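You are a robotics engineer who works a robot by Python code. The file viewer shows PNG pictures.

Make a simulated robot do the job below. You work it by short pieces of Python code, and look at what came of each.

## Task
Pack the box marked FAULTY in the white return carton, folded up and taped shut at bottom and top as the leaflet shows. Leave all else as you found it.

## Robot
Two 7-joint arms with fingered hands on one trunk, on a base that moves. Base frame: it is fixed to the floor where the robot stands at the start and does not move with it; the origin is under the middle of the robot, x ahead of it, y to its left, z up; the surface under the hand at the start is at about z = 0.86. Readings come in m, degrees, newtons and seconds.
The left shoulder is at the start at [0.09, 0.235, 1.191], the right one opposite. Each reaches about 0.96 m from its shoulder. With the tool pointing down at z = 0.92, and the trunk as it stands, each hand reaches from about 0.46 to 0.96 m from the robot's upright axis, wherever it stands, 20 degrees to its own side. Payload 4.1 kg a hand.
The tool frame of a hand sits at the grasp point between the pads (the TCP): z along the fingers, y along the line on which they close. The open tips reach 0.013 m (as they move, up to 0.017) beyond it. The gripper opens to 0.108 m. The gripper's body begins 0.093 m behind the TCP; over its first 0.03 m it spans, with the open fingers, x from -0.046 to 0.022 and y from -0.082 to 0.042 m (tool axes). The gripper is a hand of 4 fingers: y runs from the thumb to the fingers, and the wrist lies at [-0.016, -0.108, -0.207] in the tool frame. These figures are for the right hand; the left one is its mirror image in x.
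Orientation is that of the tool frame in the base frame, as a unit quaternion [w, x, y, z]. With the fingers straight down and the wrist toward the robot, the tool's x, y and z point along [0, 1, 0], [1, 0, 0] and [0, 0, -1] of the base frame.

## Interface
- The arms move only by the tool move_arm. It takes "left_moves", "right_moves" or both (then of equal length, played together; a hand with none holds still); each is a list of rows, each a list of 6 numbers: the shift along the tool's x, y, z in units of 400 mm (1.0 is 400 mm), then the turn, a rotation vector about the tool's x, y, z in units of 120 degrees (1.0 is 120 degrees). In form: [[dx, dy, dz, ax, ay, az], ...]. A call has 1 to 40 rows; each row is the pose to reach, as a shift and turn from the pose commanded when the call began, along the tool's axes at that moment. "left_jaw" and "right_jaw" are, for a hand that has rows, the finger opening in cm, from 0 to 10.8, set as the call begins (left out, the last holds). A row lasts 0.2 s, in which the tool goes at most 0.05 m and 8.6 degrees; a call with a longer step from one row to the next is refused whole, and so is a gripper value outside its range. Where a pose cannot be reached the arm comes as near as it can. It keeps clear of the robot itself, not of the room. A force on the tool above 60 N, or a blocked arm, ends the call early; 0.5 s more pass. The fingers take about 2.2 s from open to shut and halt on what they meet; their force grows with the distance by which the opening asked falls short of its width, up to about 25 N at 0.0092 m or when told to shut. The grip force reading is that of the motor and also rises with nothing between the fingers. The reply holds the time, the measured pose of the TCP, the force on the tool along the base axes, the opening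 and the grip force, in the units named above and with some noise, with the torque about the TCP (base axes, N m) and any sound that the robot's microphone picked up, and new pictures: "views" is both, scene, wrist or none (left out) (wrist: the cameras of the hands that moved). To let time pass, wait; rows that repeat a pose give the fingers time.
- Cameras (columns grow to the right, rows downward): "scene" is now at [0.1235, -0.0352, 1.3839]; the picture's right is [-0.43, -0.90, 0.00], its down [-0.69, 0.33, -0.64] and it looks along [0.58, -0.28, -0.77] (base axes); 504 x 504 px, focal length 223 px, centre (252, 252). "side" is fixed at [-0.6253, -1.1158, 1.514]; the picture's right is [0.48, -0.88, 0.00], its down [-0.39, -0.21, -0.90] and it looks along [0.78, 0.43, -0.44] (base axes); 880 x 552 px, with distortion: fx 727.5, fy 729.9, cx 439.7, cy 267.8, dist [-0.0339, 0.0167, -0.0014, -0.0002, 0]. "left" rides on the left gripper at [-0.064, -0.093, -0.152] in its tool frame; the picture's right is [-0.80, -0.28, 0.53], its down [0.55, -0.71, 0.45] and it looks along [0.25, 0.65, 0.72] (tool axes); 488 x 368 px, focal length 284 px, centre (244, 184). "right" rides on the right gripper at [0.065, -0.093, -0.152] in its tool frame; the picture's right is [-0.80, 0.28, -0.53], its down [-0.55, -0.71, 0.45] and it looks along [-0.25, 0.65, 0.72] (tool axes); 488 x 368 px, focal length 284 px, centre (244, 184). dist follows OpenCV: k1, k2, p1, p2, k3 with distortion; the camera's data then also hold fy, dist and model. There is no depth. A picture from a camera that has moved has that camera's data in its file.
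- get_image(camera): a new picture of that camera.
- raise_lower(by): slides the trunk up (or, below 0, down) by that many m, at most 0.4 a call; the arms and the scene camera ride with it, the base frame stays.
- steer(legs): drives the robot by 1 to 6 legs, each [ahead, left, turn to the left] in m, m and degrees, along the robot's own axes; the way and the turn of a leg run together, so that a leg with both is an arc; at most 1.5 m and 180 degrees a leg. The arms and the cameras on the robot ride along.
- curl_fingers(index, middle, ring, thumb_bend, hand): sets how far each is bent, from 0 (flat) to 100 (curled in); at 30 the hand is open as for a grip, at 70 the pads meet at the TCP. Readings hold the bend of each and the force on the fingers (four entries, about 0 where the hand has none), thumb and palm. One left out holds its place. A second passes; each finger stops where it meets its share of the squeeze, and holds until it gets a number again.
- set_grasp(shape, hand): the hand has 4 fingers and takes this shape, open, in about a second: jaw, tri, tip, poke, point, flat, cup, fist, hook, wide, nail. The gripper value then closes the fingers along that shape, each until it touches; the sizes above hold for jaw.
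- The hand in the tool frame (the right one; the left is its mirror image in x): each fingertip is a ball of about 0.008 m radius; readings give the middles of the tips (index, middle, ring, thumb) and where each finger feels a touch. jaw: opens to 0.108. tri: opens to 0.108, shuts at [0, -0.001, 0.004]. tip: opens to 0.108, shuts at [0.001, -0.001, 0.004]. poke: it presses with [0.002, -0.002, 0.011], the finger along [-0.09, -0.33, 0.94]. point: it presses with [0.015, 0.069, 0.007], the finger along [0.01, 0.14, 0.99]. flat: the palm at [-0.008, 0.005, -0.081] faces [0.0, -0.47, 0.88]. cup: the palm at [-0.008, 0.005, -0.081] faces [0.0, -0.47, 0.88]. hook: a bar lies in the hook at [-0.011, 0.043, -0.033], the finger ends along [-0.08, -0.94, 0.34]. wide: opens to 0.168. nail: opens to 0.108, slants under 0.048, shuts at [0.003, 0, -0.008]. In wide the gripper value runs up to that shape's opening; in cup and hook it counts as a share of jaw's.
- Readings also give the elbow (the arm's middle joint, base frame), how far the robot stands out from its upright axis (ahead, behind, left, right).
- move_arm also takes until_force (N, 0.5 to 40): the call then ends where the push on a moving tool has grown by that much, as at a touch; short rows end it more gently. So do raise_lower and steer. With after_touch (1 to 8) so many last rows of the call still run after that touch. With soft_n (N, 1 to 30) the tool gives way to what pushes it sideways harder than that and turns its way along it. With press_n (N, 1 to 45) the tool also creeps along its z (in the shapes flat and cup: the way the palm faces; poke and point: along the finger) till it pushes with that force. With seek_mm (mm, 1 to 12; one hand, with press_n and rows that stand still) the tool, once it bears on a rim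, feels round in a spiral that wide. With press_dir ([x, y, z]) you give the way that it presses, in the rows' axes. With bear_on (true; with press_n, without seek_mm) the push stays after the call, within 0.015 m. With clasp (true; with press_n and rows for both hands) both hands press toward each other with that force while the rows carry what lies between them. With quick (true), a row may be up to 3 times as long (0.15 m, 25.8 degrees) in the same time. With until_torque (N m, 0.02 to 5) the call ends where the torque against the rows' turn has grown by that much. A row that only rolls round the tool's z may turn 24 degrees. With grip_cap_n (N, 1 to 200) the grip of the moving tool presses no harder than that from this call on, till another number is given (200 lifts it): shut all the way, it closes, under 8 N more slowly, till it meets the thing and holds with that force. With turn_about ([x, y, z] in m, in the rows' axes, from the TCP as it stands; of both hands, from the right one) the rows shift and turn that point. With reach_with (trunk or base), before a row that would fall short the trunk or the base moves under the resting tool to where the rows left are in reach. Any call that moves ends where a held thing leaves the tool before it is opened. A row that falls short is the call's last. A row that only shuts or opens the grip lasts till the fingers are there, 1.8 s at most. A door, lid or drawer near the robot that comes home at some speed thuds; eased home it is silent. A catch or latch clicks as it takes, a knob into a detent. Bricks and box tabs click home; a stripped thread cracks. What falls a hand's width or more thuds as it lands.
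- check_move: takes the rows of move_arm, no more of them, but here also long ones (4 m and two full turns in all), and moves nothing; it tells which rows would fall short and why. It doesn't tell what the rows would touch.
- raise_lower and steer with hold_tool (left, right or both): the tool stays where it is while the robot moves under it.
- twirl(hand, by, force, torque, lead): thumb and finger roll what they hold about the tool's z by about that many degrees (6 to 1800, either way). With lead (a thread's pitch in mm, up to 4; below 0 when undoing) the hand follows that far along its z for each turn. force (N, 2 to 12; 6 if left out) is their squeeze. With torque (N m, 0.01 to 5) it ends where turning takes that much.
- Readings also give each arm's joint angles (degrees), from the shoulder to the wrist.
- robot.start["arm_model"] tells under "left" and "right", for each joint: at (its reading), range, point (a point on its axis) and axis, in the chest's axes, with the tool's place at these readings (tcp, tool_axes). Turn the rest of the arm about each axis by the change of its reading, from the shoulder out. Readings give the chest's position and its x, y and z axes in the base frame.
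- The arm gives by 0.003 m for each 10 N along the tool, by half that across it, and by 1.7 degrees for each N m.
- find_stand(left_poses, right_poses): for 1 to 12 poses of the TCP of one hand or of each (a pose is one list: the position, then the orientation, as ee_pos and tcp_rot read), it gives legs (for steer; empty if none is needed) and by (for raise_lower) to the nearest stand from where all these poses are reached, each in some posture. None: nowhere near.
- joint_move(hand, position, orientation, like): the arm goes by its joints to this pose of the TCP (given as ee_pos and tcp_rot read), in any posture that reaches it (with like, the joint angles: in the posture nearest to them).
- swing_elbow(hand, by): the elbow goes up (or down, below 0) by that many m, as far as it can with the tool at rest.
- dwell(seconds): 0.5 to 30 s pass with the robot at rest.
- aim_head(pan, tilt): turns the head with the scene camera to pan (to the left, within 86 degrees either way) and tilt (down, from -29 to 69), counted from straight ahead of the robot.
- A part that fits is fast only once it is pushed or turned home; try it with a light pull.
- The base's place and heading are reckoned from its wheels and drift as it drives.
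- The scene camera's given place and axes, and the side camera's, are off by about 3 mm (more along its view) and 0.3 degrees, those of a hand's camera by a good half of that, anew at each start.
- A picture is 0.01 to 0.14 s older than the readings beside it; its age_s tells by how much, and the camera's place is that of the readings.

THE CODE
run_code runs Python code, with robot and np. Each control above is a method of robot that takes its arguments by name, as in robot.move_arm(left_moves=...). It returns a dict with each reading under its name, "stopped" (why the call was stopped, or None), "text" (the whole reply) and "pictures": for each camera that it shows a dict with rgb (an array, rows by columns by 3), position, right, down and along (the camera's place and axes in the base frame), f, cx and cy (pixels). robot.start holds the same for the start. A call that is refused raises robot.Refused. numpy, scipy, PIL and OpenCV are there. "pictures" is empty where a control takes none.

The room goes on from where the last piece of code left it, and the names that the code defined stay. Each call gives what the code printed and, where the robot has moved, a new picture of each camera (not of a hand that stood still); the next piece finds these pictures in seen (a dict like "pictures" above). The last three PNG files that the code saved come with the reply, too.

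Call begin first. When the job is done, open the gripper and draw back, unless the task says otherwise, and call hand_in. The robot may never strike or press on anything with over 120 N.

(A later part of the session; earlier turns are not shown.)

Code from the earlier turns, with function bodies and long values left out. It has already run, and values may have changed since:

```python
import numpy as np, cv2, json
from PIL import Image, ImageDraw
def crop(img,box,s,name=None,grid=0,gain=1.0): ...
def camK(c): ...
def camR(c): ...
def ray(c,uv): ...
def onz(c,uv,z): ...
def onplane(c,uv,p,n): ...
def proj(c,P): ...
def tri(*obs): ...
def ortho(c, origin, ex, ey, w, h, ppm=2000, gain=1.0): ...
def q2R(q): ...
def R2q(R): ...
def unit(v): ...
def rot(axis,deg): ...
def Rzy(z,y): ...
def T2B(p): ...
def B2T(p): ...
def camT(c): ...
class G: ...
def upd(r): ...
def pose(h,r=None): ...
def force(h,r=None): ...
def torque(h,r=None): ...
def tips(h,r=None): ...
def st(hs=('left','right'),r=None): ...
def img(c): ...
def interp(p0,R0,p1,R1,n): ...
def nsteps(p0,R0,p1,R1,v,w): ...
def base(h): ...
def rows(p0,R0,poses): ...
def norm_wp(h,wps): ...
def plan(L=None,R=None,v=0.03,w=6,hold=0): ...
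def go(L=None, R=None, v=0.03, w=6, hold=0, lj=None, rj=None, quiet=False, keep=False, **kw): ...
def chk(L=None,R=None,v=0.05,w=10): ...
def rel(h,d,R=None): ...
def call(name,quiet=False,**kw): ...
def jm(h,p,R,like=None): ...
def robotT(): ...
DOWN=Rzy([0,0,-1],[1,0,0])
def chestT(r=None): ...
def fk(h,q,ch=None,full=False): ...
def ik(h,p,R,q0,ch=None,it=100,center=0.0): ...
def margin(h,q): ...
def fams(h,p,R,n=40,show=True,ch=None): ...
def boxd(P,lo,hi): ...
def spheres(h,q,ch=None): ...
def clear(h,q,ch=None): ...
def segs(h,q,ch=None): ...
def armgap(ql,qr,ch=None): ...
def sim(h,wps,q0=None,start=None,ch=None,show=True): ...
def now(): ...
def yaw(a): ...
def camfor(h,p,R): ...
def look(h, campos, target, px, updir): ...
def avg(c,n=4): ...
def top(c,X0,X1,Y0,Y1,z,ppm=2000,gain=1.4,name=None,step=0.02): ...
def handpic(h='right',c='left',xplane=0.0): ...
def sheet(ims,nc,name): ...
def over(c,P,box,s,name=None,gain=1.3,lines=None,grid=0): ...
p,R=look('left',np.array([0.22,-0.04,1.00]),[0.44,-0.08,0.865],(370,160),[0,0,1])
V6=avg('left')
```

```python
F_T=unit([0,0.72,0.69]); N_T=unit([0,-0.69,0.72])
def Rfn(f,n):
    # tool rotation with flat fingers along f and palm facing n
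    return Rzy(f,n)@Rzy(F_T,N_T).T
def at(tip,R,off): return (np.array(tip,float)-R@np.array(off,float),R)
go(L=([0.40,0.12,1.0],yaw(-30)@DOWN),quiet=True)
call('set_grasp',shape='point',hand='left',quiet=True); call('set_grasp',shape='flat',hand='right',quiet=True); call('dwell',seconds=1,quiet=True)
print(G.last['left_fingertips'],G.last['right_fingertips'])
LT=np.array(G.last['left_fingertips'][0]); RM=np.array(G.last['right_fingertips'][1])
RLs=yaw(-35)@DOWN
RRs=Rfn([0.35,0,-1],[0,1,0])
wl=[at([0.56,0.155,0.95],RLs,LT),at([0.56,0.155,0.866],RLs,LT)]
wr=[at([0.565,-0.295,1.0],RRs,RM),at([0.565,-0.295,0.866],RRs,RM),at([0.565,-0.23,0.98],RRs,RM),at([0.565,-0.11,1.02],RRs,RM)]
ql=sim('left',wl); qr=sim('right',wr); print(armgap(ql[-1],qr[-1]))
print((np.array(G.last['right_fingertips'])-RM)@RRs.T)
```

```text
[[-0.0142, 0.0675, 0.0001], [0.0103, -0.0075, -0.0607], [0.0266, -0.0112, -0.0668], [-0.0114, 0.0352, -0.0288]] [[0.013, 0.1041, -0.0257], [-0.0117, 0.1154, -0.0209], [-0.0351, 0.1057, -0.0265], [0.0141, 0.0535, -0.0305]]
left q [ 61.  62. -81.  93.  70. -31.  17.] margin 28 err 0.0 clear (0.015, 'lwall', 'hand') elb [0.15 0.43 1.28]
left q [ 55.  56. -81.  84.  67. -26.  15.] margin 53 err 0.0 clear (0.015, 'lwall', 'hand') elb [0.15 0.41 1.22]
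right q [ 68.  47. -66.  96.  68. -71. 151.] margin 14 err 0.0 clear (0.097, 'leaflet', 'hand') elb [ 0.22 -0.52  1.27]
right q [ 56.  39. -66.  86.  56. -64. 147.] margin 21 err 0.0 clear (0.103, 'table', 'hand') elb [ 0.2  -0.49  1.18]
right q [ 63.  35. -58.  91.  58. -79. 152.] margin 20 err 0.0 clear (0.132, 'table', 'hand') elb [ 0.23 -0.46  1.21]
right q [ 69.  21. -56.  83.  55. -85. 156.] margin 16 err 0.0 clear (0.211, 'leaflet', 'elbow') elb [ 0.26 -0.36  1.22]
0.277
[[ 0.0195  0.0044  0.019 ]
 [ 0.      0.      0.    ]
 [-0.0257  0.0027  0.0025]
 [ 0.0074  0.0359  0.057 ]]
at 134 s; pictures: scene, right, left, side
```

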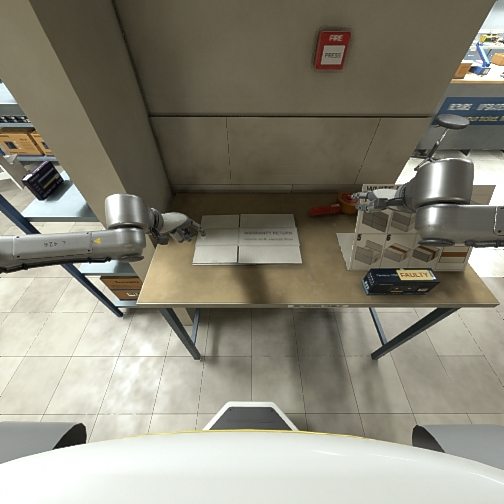

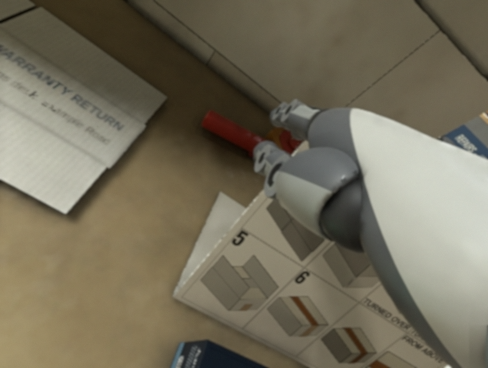

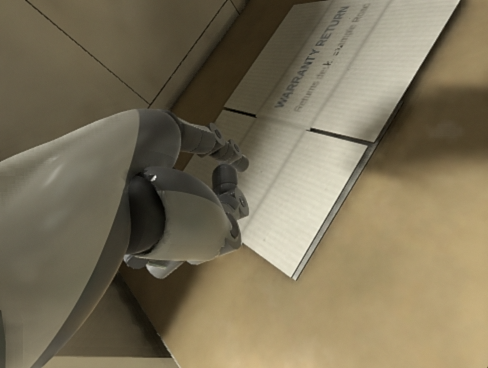

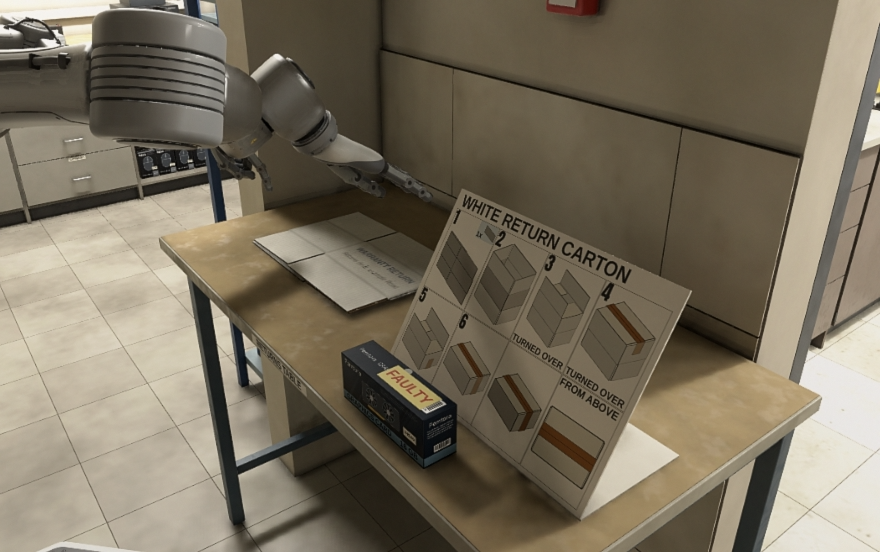

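```python
RLs=yaw(-28)@DOWN
RRs=Rfn([0.44,0,-1],[0,1,0])
go(R=([0.36,-0.33,1.10],yaw(-10)@DOWN),quiet=True)
wl=[at([0.56,0.152,0.95],RLs,LT),at([0.56,0.152,0.885],RLs,LT)]
wr=[at([0.58,-0.295,1.0],RRs,RM),at([0.58,-0.295,0.885],RRs,RM)]
sim('left',wl); sim('right',wr)
go(L=wl,R=wr); now()
go(L=at([0.56,0.152,0.858],RLs,LT),v=0.002,until_force=2); print(tips('left')[0])
go(R=at([0.58,-0.295,0.858],RRs,RM),v=0.002,until_force=2); print(tips('right'))
```

```text
left q [ 57.  62. -77.  97.  57. -35.  33.] margin 27 err 0.0 clear (0.031, 'lwall', 'hand') elb [0.14 0.43 1.26]
left q [ 52.  57. -77.  90.  53. -31.  32.] margin 51 err 0.0 clear (0.031, 'lwall', 'hand') elb [0.14 0.42 1.22]
right q [ 64.  46. -62.  96.  60. -71. 151.] margin 8 err 0.0 clear (0.122, 'leaflet', 'hand') elb [ 0.21 -0.52  1.25]
right q [ 54.  39. -61.  88.  50. -65. 147.] margin 22 err 0.0 clear (0.118, 'table', 'hand') elb [ 0.2  -0.49  1.17]
t 140.6 stopped: None
  left p [0.5076 0.1969 0.8845] z [-0.01  0.   -1.  ] y [ 0.88 -0.47 -0.01] F [ 0.1  0.3 -0.6] Tq [-0.02 -0.02  0.03] open 0.1036 grip 0.1 ff [0.0, 0.1, 0.0, 0.0, 0.0, 0.0]
     q [52.8, 57.6, -78.5, 90.4, 52.0, -30.4, 33.6] elbow [0.139 0.416 1.227]
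  right p [ 0.5624 -0.199   0.9503] z [ 0.27  0.72 -0.63] y [ 0.29 -0.69 -0.66] F [-0.3 -1.3 -0.2] Tq [0.01 0.04 0.05] open 0.0001 grip 0.0 ff [0.0, 0.0, 0.0, 0.0, 0.0, 0.0]
     q [59.3, 42.5, -72.5, 89.6, 53.7, -58.1, 153.6] elbow [ 0.208 -0.506  1.205]
  | left joints allow a turn about the tool's z of: [10.0, -160.0]
  | right joints allow a turn about the tool's z of: [80.0, -160.0]
  err left [ 0.0005  0.0007 -0.0006] 0.3
  err right [-0.0006  0.0011 -0.0024] 0.3
clear [('left', (0.029, 'lwall', 'hand')), ('right', (0.118, 'table', 'hand'))] gap 0.375
t 143.6 stopped: stopped in row 12 (left hand): the force on the tool changed by as much as was asked; the commanded pose now lies on the row's line, as far along as the tool got
  left p [0.508  0.1958 0.8657] z [-0.  0. -1.] y [ 0.88 -0.47 -0.  ] F [0.1 0.5 1.6] Tq [-0.06 -0.06  0.03] open 0.1036 grip 0.1 ff [1.1, 0.0, 0.0, 0.1, 0.1, 0.1]
     q [51.2, 55.9, -78.3, 88.2, 50.5, -29.2, 33.5] elbow [0.137 0.413 1.212]
  | left_touch: [[-0.0151, 0.0688, 0.0064], -, -, -]
  | left joints allow a turn about the tool's z of: [10.0, -160.0]
  | stopped in row 12 (left hand): the force on the tool changed by as much as was asked; the commanded pose now lies on the row's line, as far along as the tool got
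  err left [ 0.0009 -0.0004  0.0076] 0.2
[0.5609 0.1504 0.8656]
t 146.1 stopped: stopped in row 10 (right hand): the force on the tool changed by as much as was asked; the commanded pose now lies on the row's line, as far along as the tool got
  right p [ 0.5632 -0.1998  0.9363] z [ 0.27  0.73 -0.63] y [ 0.29 -0.69 -0.67] F [0.4 0.1 0.4] Tq [-0.04  0.01 -0.02] open 0.0001 grip 0.1 ff [0.0, 0.2, 0.1, 0.1, 0.0, 0.1]
     q [58.3, 41.6, -72.7, 87.9, 52.8, -57.0, 153.0] elbow [ 0.204 -0.503  1.203]
  | left_touch: [[-0.0149, 0.0682, 0.0054], -, -, -]
  | right joints allow a turn about the tool's z of: [80.0, -150.0]
  | stopped in row 10 (right hand): the force on the tool changed by as much as was asked; the commanded pose now lies on the row's line, as far along as the tool got
  err right [0.0002 0.0003 0.0106] 0.4
[[ 0.5984 -0.29    0.8884]
 [ 0.5812 -0.2935  0.8682]
 [ 0.5545 -0.2917  0.8686]
 [ 0.5833 -0.2587  0.9256]]
at 146 s; pictures: scene, right, left, side
```

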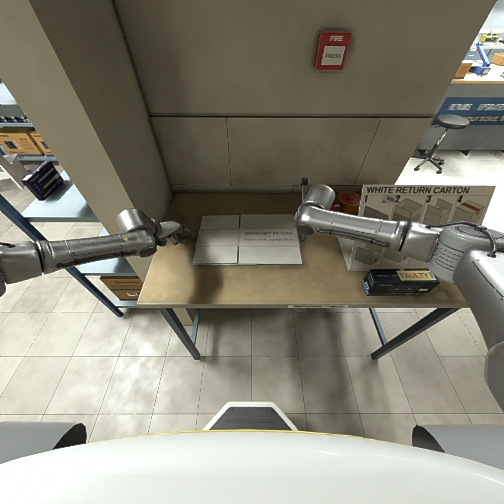

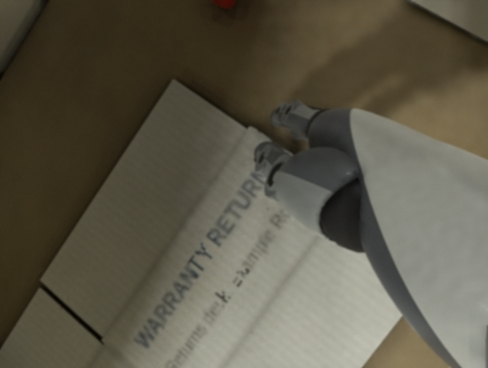

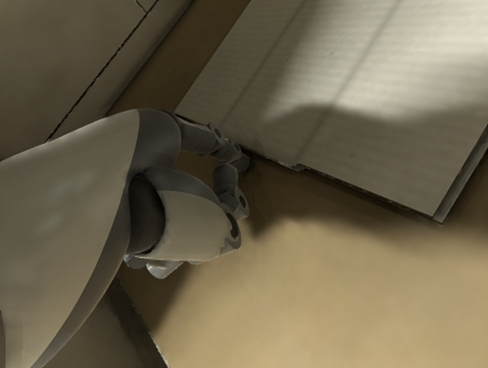

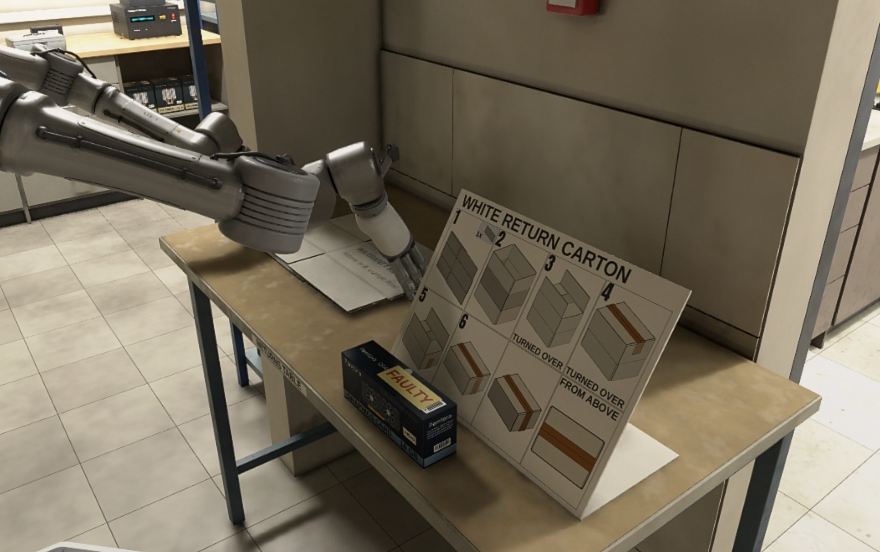

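```python
def tip(h,i): return tips(h)[i]
def mean(s=0.6):
    r=call('dwell',seconds=s,quiet=True); return r
go(R=at([0.581,-0.2935,0.8692],RRs,RM),quiet=True)
go(R=at([0.581,-0.268,0.8692],RRs,RM),v=0.002,until_force=4)
mean(); st(); print(tips('left')[0],tips('right'), G.last['left_fingertips'][0],G.last['right_fingertips'])
```

```text
t 149.9 stopped: None
  right p [ 0.5639 -0.1736  0.9374] z [ 0.28  0.72 -0.64] y [ 0.29 -0.7  -0.65] F [-0.4 -2.1 -1.3] Tq [-0.13 -0.01  0.02] open 0.0001 grip 0.0 ff [0.0, 0.5, 2.3, 0.1, 0.1, 0.1]
     q [59.0, 38.7, -72.7, 87.2, 50.9, -59.2, 155.3] elbow [ 0.214 -0.485  1.196]
  | left_touch: [[-0.0174, 0.0707, 0.0033], -, -, -]
  | right_touch: [-, [-0.0124, 0.1095, -0.0168], [-0.0358, 0.1033, -0.0249], -]
  | right joints allow a turn about the tool's z of: [80.0, -150.0]
  err right [-0.0001 -0.0005  0.0005] 0.5
t 150.5 stopped: None
  left p [0.5074 0.1972 0.8676] z [-0. -0. -1.] y [ 0.89 -0.46  0.  ] F [-0.2  3.3  0.9] Tq [-0.04 -0.02  0.1 ] open 0.1036 grip 0.1 ff [4.1, 0.0, 0.0, 0.0, 0.0, 0.1]
     q [51.0, 56.1, -78.1, 88.4, 50.3, -29.3, 33.8] elbow [0.138 0.413 1.21 ]
  right p [ 0.5631 -0.1765  0.9377] z [ 0.28  0.71 -0.64] y [ 0.29 -0.7  -0.65] F [-0.3 -4.1 -0.9] Tq [-0.27 -0.01  0.02] open 0.0001 grip 0.1 ff [0.0, 0.7, 3.4, 0.0, 0.0, 0.1]
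     q [59.0, 38.7, -72.7, 87.2, 50.9, -59.3, 155.3] elbow [ 0.214 -0.485  1.196]
  | left_touch: [[-0.0183, 0.0717, 0.0035], -, -, -]
  | right_touch: [-, [-0.012, 0.1101, -0.0174], [-0.0352, 0.1014, -0.0243], -]
[0.5604 0.1539 0.8669] [[ 0.5978 -0.2678  0.8915]
 [ 0.5799 -0.2718  0.8715]
 [ 0.5547 -0.2708  0.8708]
 [ 0.5828 -0.2357  0.9281]] [-0.0139, 0.067, 0.0008] [[0.013, 0.1041, -0.0257], [-0.0114, 0.1148, -0.0208], [-0.0348, 0.1073, -0.0268], [0.0141, 0.0535, -0.0305]]
at 150 s; pictures: scene, right, side
```

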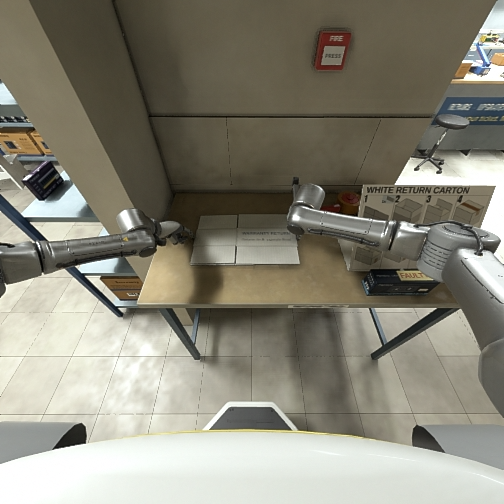

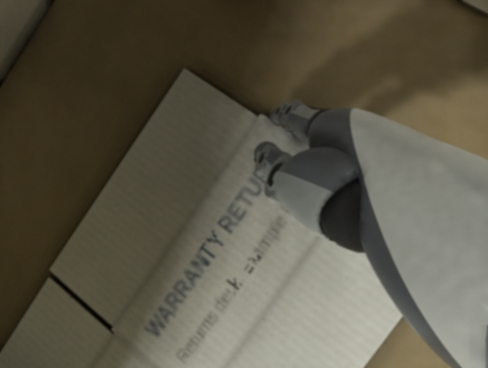

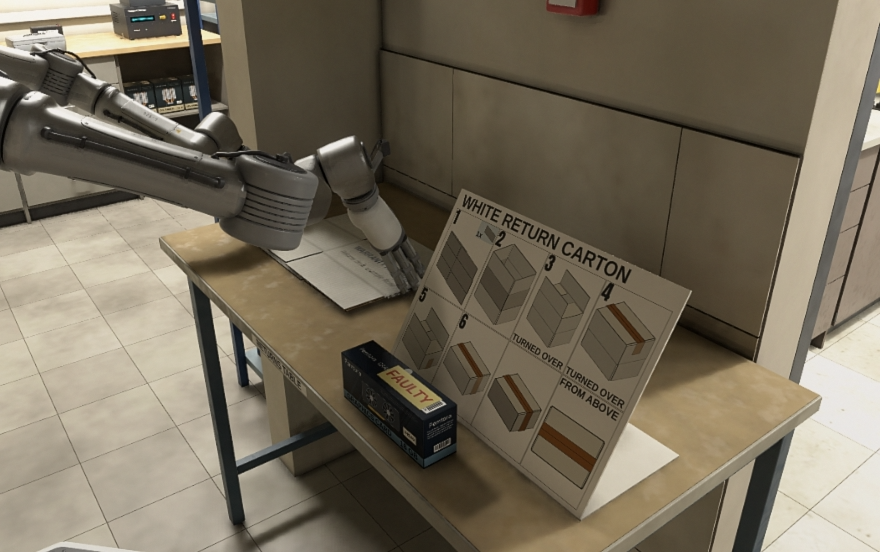

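```python
G.cmd['right']=at([0.581,-0.268,0.8692],RRs,RM)
def arcC(th,dr=0.0): 
    r=0.168; a=np.radians(th)
    return np.array([0.581,-0.1002-r*np.cos(a)+dr,0.8616+r*np.sin(a)])
for th in (6,9,12):
    go(R=at(arcC(th,0.0005),RRs,RM),v=0.005,hold=2,keep=True,quiet=True)
    print(th,force('left').round(1),force('right').round(1),G.last['left_finger forces'],G.last['right_finger forces'],tips('right')[1])
c=img('side'); crop(c,(230,150,470,340),5,'a.png',gain=1.3)
c=img('left'); crop(c,(150,0,488,368),2.5,'b.png',gain=1.3)
```

```text
6 [-0.4  4.4  1.7] [-0.3 -5.6 -0.8] [5.8, 0.0, 0.0, 0.0, 0.1, 0.0] [0.0, 0.0, 5.2, 0.0, 0.1, 0.1] [ 0.5812 -0.2699  0.8822]
9 [-0.9  5.4  1.1] [-0.7 -5.3  0.1] [6.6, 0.0, 0.0, 0.0, 0.0, 0.1] [0.1, 0.0, 5.4, 0.0, 0.1, 0.0] [ 0.5812 -0.2692  0.8904]
12 [1.  5.8 0.3] [-0.8 -5.4  0.3] [6.7, 0.1, 0.0, 0.2, 0.0, 0.0] [0.0, 0.0, 6.4, 0.0, 0.0, 0.0] [ 0.5806 -0.2688  0.8986]
at 154 s; pictures: scene, right, side, a.png, b.png
```

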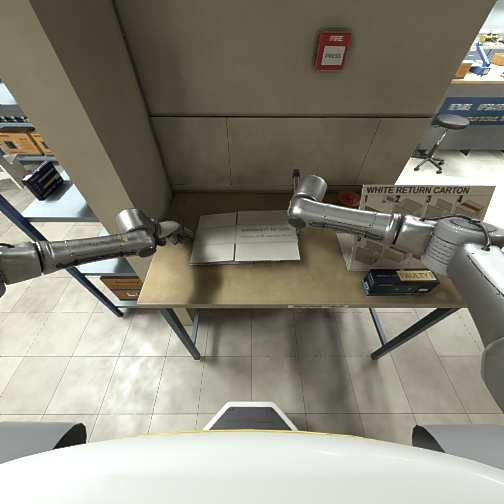

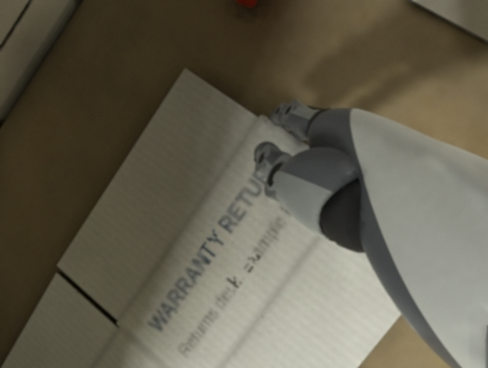

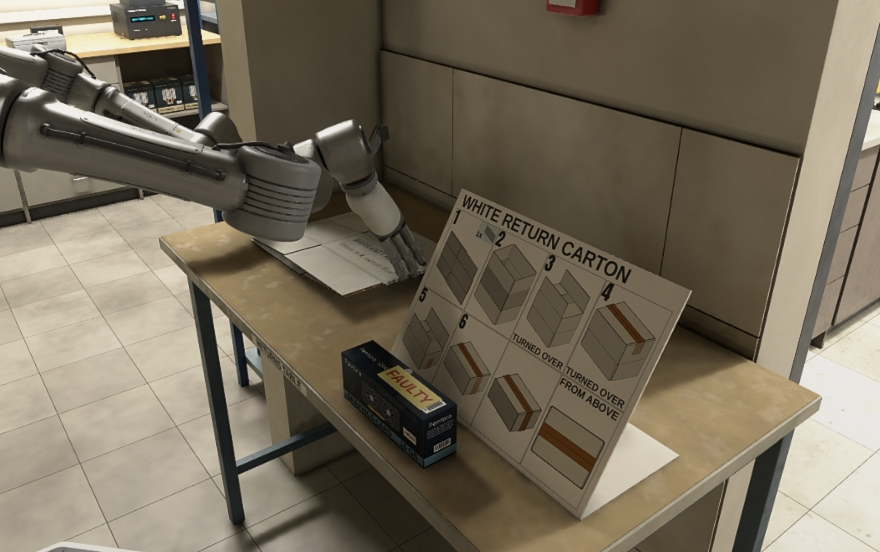

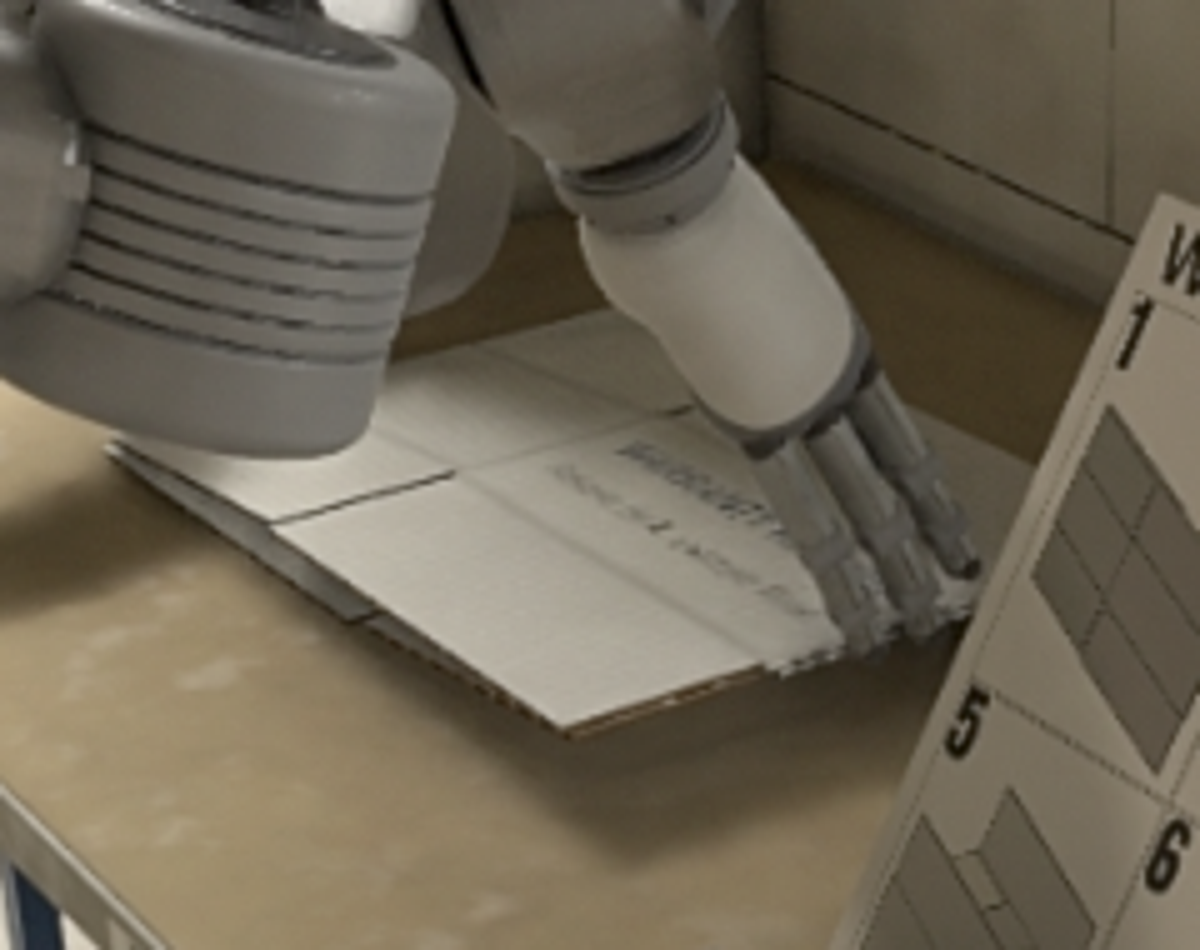

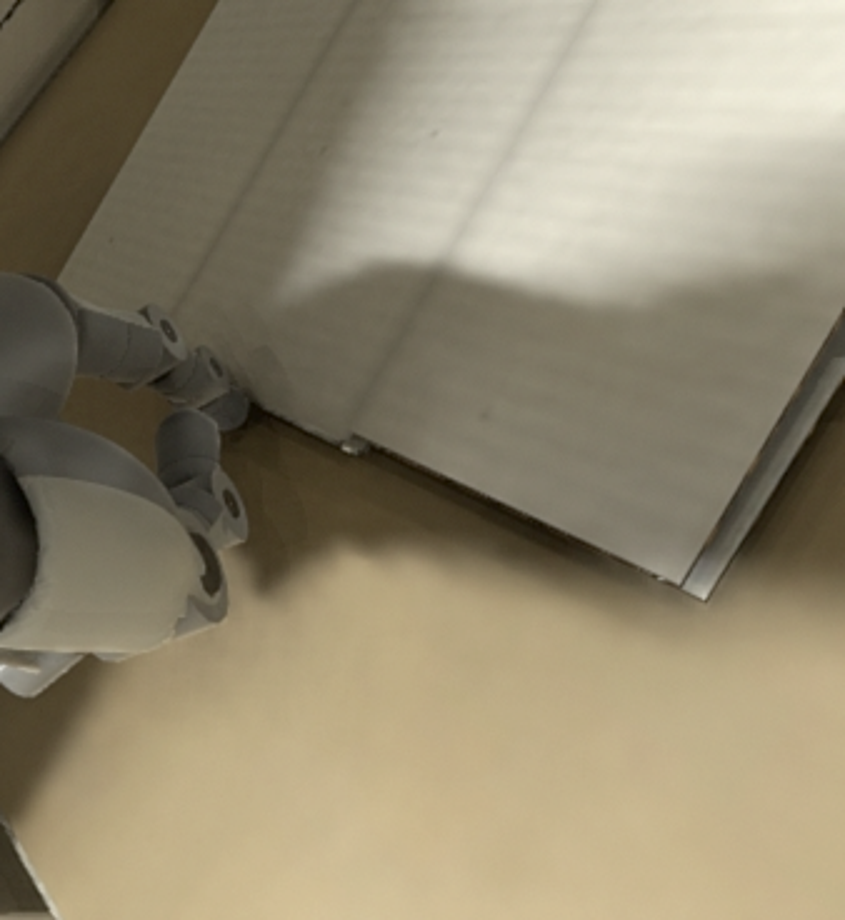

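```python
for th in (15,18,21,25,29,33):
    go(R=at(arcC(th,0.0005),RRs,RM),v=0.005,hold=2,keep=True,quiet=True)
    print(th,force('left').round(1),force('right').round(1),G.last['left_finger forces'],G.last['right_finger forces'],tips('right')[1],G.last['right_touch'] if 'right_touch' in G.last else '')
    if abs(force('right')[1])>12 or max(G.last['right_finger forces'])<0.4: break
c=img('side'); crop(c,(230,130,470,340),5,'a.png',gain=1.3)
c=img('left'); crop(c,(150,0,488,368),2.5,'b.png',gain=1.3)
```

```text
15 [-0.7  7.6  1.6] [-0.3 -7.2  0.8] [8.0, 0.1, 0.1, 0.0, 0.0, 0.1] [0.0, 0.3, 7.0, 0.1, 0.1, 0.0] [ 0.5815 -0.2677  0.9091] [None, None, [-0.0347, 0.1022, -0.0228], None]
18 [-1.5  6.9  1.5] [-0.5 -7.4 -0.6] [8.4, 0.0, 0.0, 0.0, 0.1, 0.1] [0.0, 0.1, 7.4, 0.1, 0.0, 0.0] [ 0.5808 -0.2662  0.9177] [None, None, [-0.0357, 0.1023, -0.0225], None]
21 [-1.7  7.7  0.2] [-0.4 -6.7  0.5] [8.3, 0.0, 0.1, 0.0, 0.0, 0.1] [0.0, 0.1, 6.9, 0.0, 0.0, 0.0] [ 0.5804 -0.2596  0.9259] [None, None, [-0.0354, 0.1012, -0.0232], None]
25 [0.6 7.9 1.6] [-0.3 -7.1  1.5] [8.6, 0.1, 0.1, 0.1, 0.1, 0.1] [0.0, 0.0, 7.0, 0.0, 0.1, 0.0] [ 0.5786 -0.2579  0.9365] [None, None, [-0.0352, 0.1014, -0.0216], None]
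29 [0.5 6.8 0.3] [ 0.  -6.9  1.1] [8.4, 0.0, 0.0, 0.0, 0.0, 0.0] [0.0, 0.0, 7.1, 0.0, 0.0, 0.1] [ 0.5795 -0.2509  0.9477] [None, None, [-0.0346, 0.1017, -0.0225], None]
33 [-0.4  7.7  1.8] [-0.  -6.   1.5] [9.2, 0.0, 0.0, 0.1, 0.0, 0.1] [0.0, 0.0, 7.2, 0.0, 0.1, 0.0] [ 0.5794 -0.2447  0.9577] [None, None, [-0.0368, 0.1018, -0.0231], None]
at 161 s; pictures: scene, right, left, side, a.png, b.png
```

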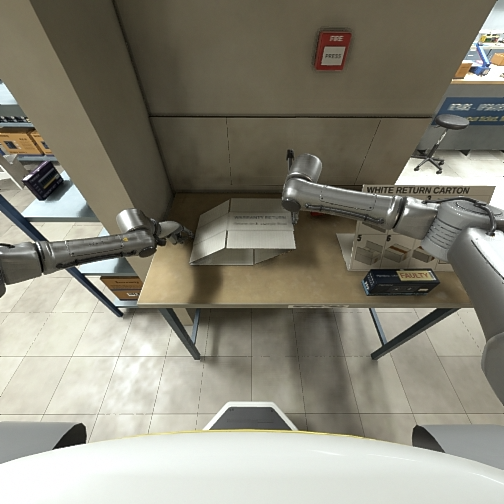

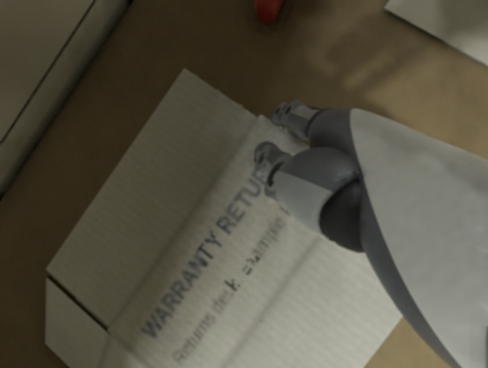

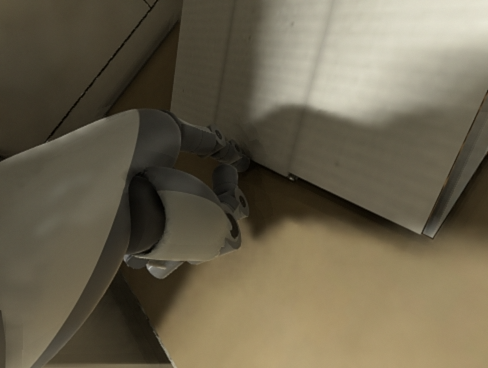

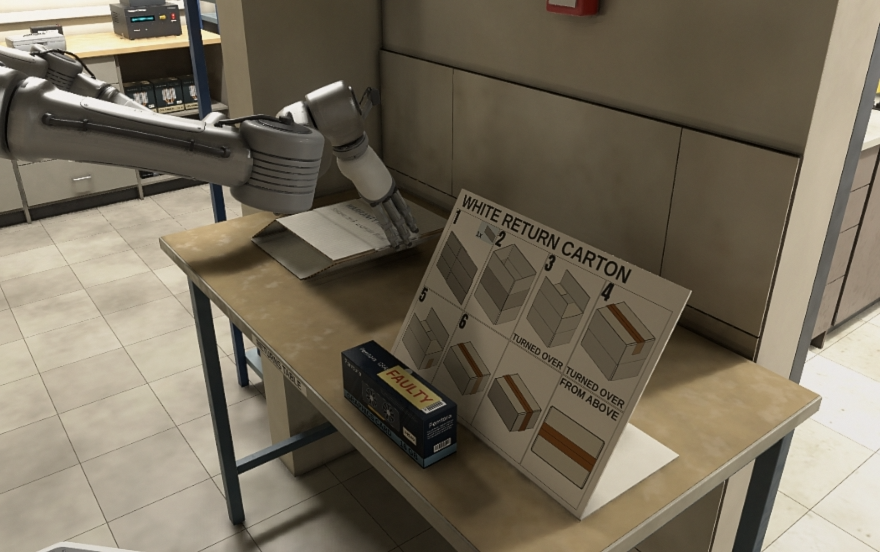

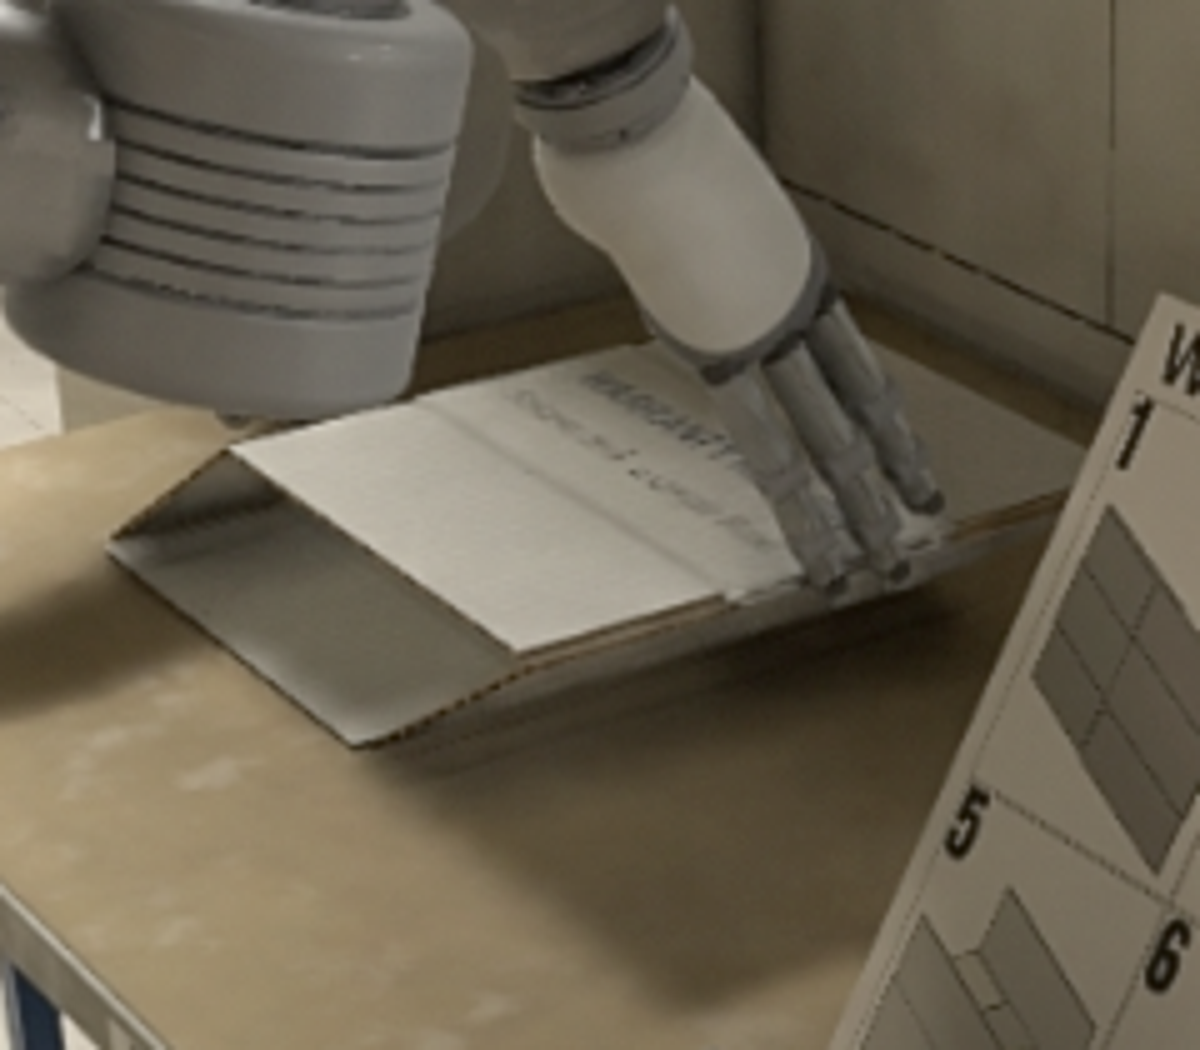

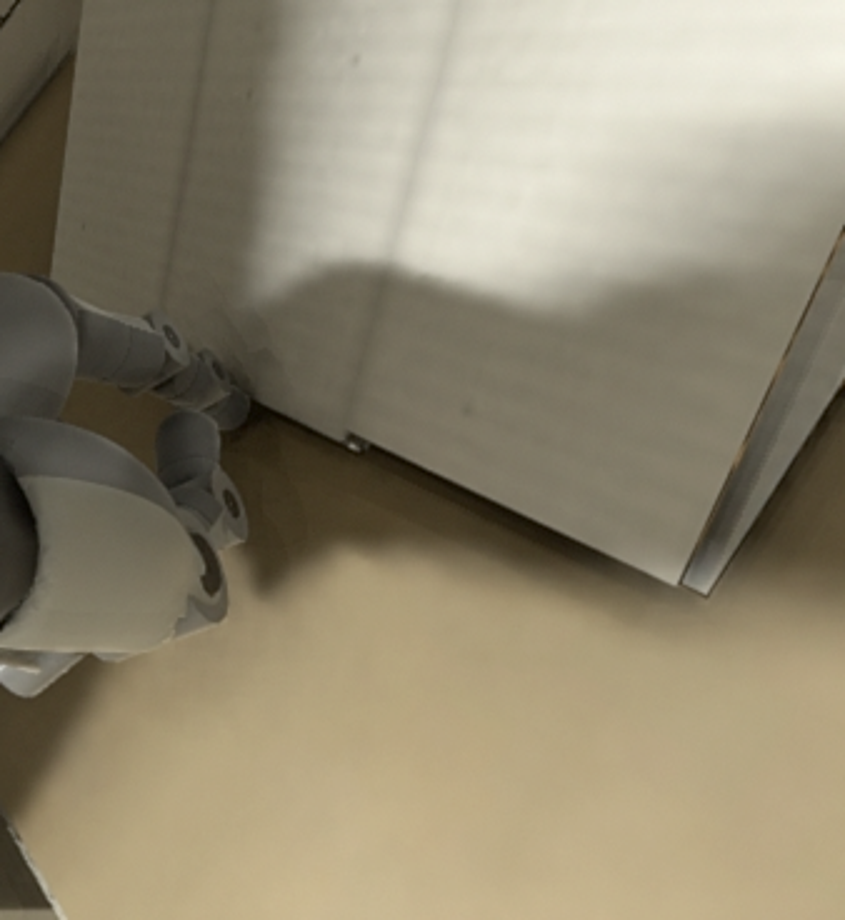

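```python
RR_=np.array(G.last['right_fingertips'][2]); offR=RRs@(RR_-RM)
def Mtot():
    a=tips('left')[0]; c=tips('right')[2]; d=c-a; L=np.hypot(d[1],d[2])-0.016
    cs=(L*L-0.241**2-0.168**2)/(2*0.241*0.168); th=np.arccos(np.clip(cs,-1,1)); F=force('right'); u=unit([0,d[1],d[2]])
    return round(np.degrees(th),1), round(float(F@u),1), round(float(F@u)*0.241*0.168*np.sin(th)/L,2)
def Cpose(th):
    lean=np.interp(th,[33,90,130],[0,20,30]); R=rot([1,0,0],-lean)@RRs
    return at(arcC(th,0.0005)+offR,R,RR_)
for th in (38,44,51,58,65):
    go(R=Cpose(th),v=0.006,hold=3,keep=True,quiet=True)
    print(th,Mtot(),force('left').round(1),force('right').round(1),G.last['left_finger forces'],G.last['right_finger forces'],G.last.get('right_touch'))
    if abs(force('right')[1])>14 or max(G.last['right_finger forces'])<0.4: break
print(pose('right')[1]@N_T)
c=img('side'); crop(c,(230,100,470,320),5,'a.png',gain=1.3)
```

```text
38 (np.float64(39.4), 6.4, np.float64(0.43)) [ 0.7  7.8 -0.3] [-0.1 -5.9  2.8] [8.0, 0.0, 0.1, 0.0, 0.1, 0.1] [0.0, 0.2, 6.4, 0.0, 0.0, 0.0] [None, None, [-0.0357, 0.1021, -0.0238], None]
44 (np.float64(45.5), 6.1, np.float64(0.46)) [0.1 8.  0.2] [-0.6 -5.7  2.3] [9.3, 0.0, 0.0, 0.0, 0.0, 0.1] [0.0, 0.3, 7.1, 0.0, 0.0, 0.0] [None, None, [-0.0353, 0.103, -0.0229], None]
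51 (np.float64(52.8), 7.0, np.float64(0.61)) [0.2 7.  1.4] [ 0.3 -5.8  4.5] [8.1, 0.0, 0.0, 0.1, 0.0, 0.0] [0.0, 0.1, 7.1, 0.1, 0.1, 0.0] [None, None, [-0.0355, 0.1028, -0.0227], None]
58 (np.float64(60.7), 6.4, np.float64(0.64)) [0.1 7.1 1.5] [-0.5 -4.6  5.7] [9.1, 0.0, 0.0, 0.1, 0.1, 0.0] [0.1, 0.4, 7.7, 0.1, 0.0, 0.1] [None, [-0.0128, 0.1128, -0.0142], [-0.0359, 0.1041, -0.0221], None]
65 (np.float64(66.8), 5.7, np.float64(0.62)) [-0.4  6.3  0.2] [-0.9 -4.   4.8] [8.4, 0.0, 0.1, 0.0, 0.0, 0.0] [0.0, 1.1, 5.9, 0.1, 0.0, 0.0] [None, [-0.013, 0.1122, -0.0143], [-0.0355, 0.1039, -0.0222], None]
[ 0.0049  0.9753 -0.2206]
at 170 s; pictures: scene, right, left, side, a.png
```

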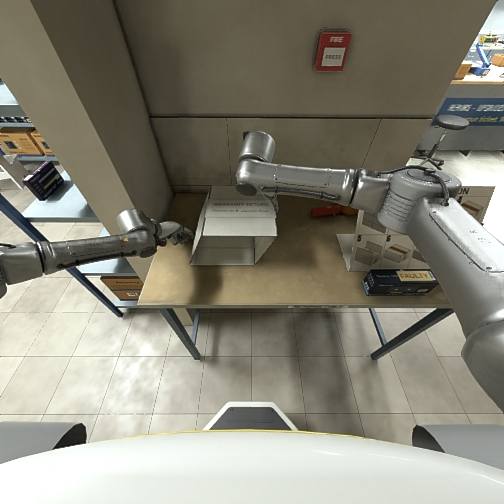

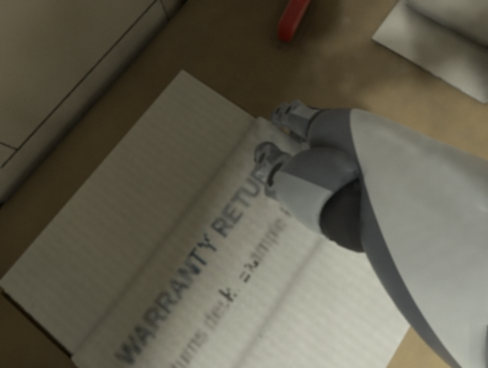

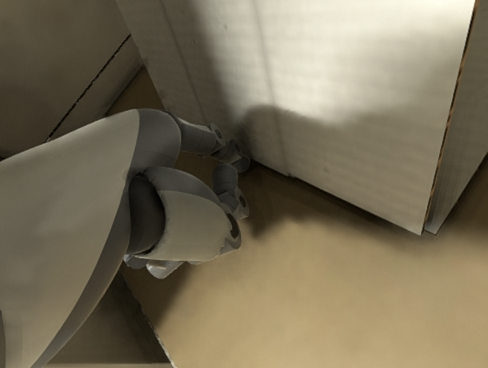

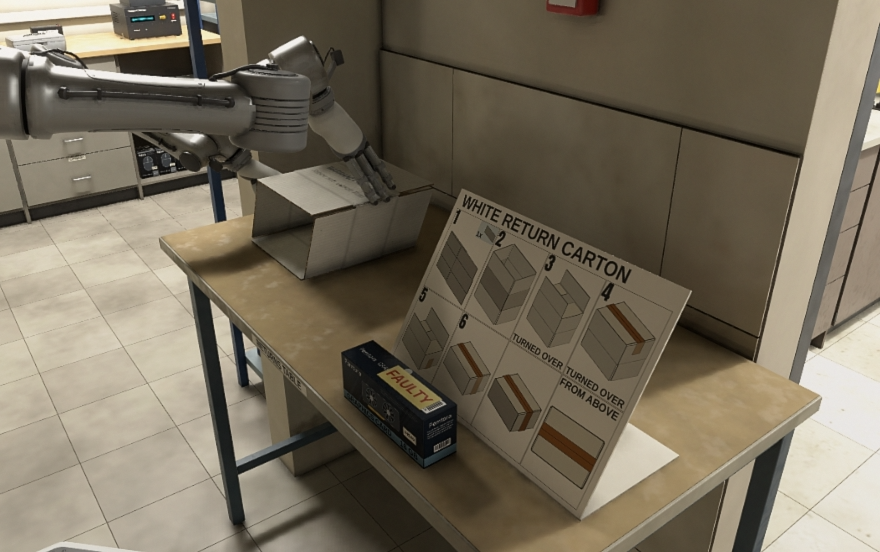

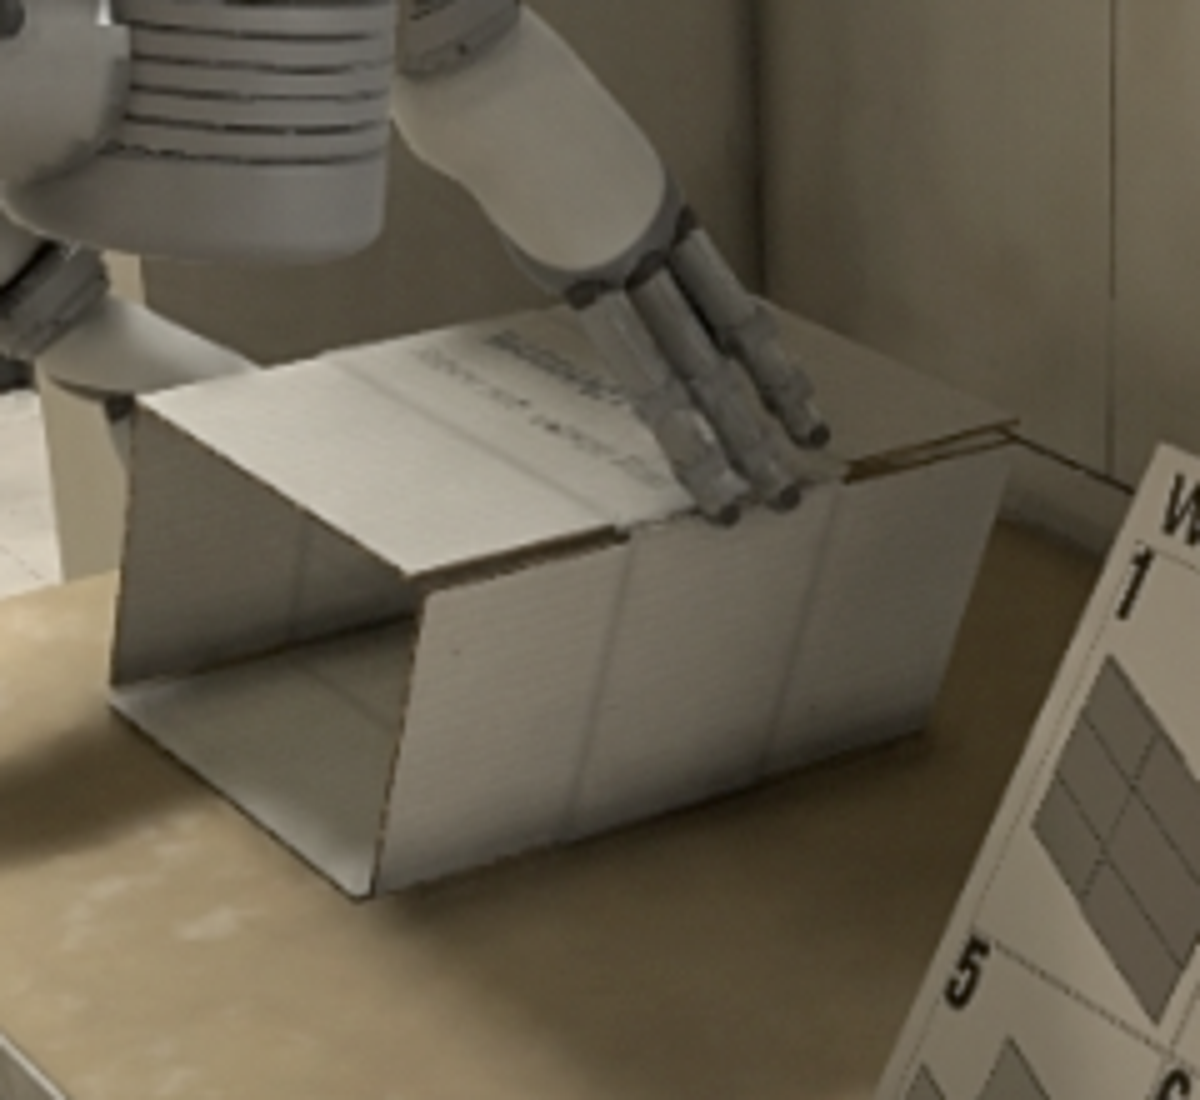

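```python
pl=tips('left')[0]; print(pl)
LTn=np.array(G.last['left_fingertips'][0])
# left commanded pose: about measured minus deflection
G.cmd['left']=(pose('left')[0]+np.array([0,-0.001,0]),RLs)
dY=-0.13
go(L=rel('left',[0,dY,0.0015]),R=rel('right',[0,dY,0.0015]),v=0.008,hold=2,keep=True); print(Mtot()); now()
```

```text
[0.5595 0.155  0.866 ]
t 173.9 stopped: None
  left p [0.5073 0.0691 0.8686] z [-0.  0. -1.] y [ 0.89 -0.45 -0.  ] F [0.8 7.  0.6] Tq [-0.02 -0.04  0.41] open 0.1036 grip 0.0 ff [7.7, 0.1, 0.1, 0.1, 0.1, 0.1]
     q [51.4, 44.1, -75.2, 89.6, 37.7, -41.3, 46.3] elbow [0.168 0.352 1.169]
  right p [ 0.5626 -0.1965  1.0681] z [ 0.28  0.57 -0.77] y [ 0.29 -0.82 -0.5 ] F [-1.1 -3.2  4.7] Tq [-0.67  0.04 -0.02] open 0.0001 grip 0.1 ff [0.1, 0.0, 6.2, 0.0, 0.1, 0.0]
     q [71.8, 44.3, -72.2, 96.5, 58.7, -78.0, 155.1] elbow [ 0.233 -0.493  1.284]
  | left_touch: [[-0.0199, 0.0726, 0.0013], -, -, -]
  | right_touch: [-, -, [-0.0372, 0.1049, -0.021], -]
  | left joints allow a turn about the tool's z of: [20.0, -140.0]
  | right joints allow a turn about the tool's z of: [40.0, -220.0]
  err left [0.0007 0.0022 0.0007] 1.0
  err right [-0.0014 -0.002   0.0041] 1.1
(np.float64(66.1), 4.9, np.float64(0.53))
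clear [('left', (0.076, 'table', 'hand')), ('right', (0.154, 'leaflet', 'hand'))] gap 0.274
at 174 s; pictures: scene, right, left, side
```

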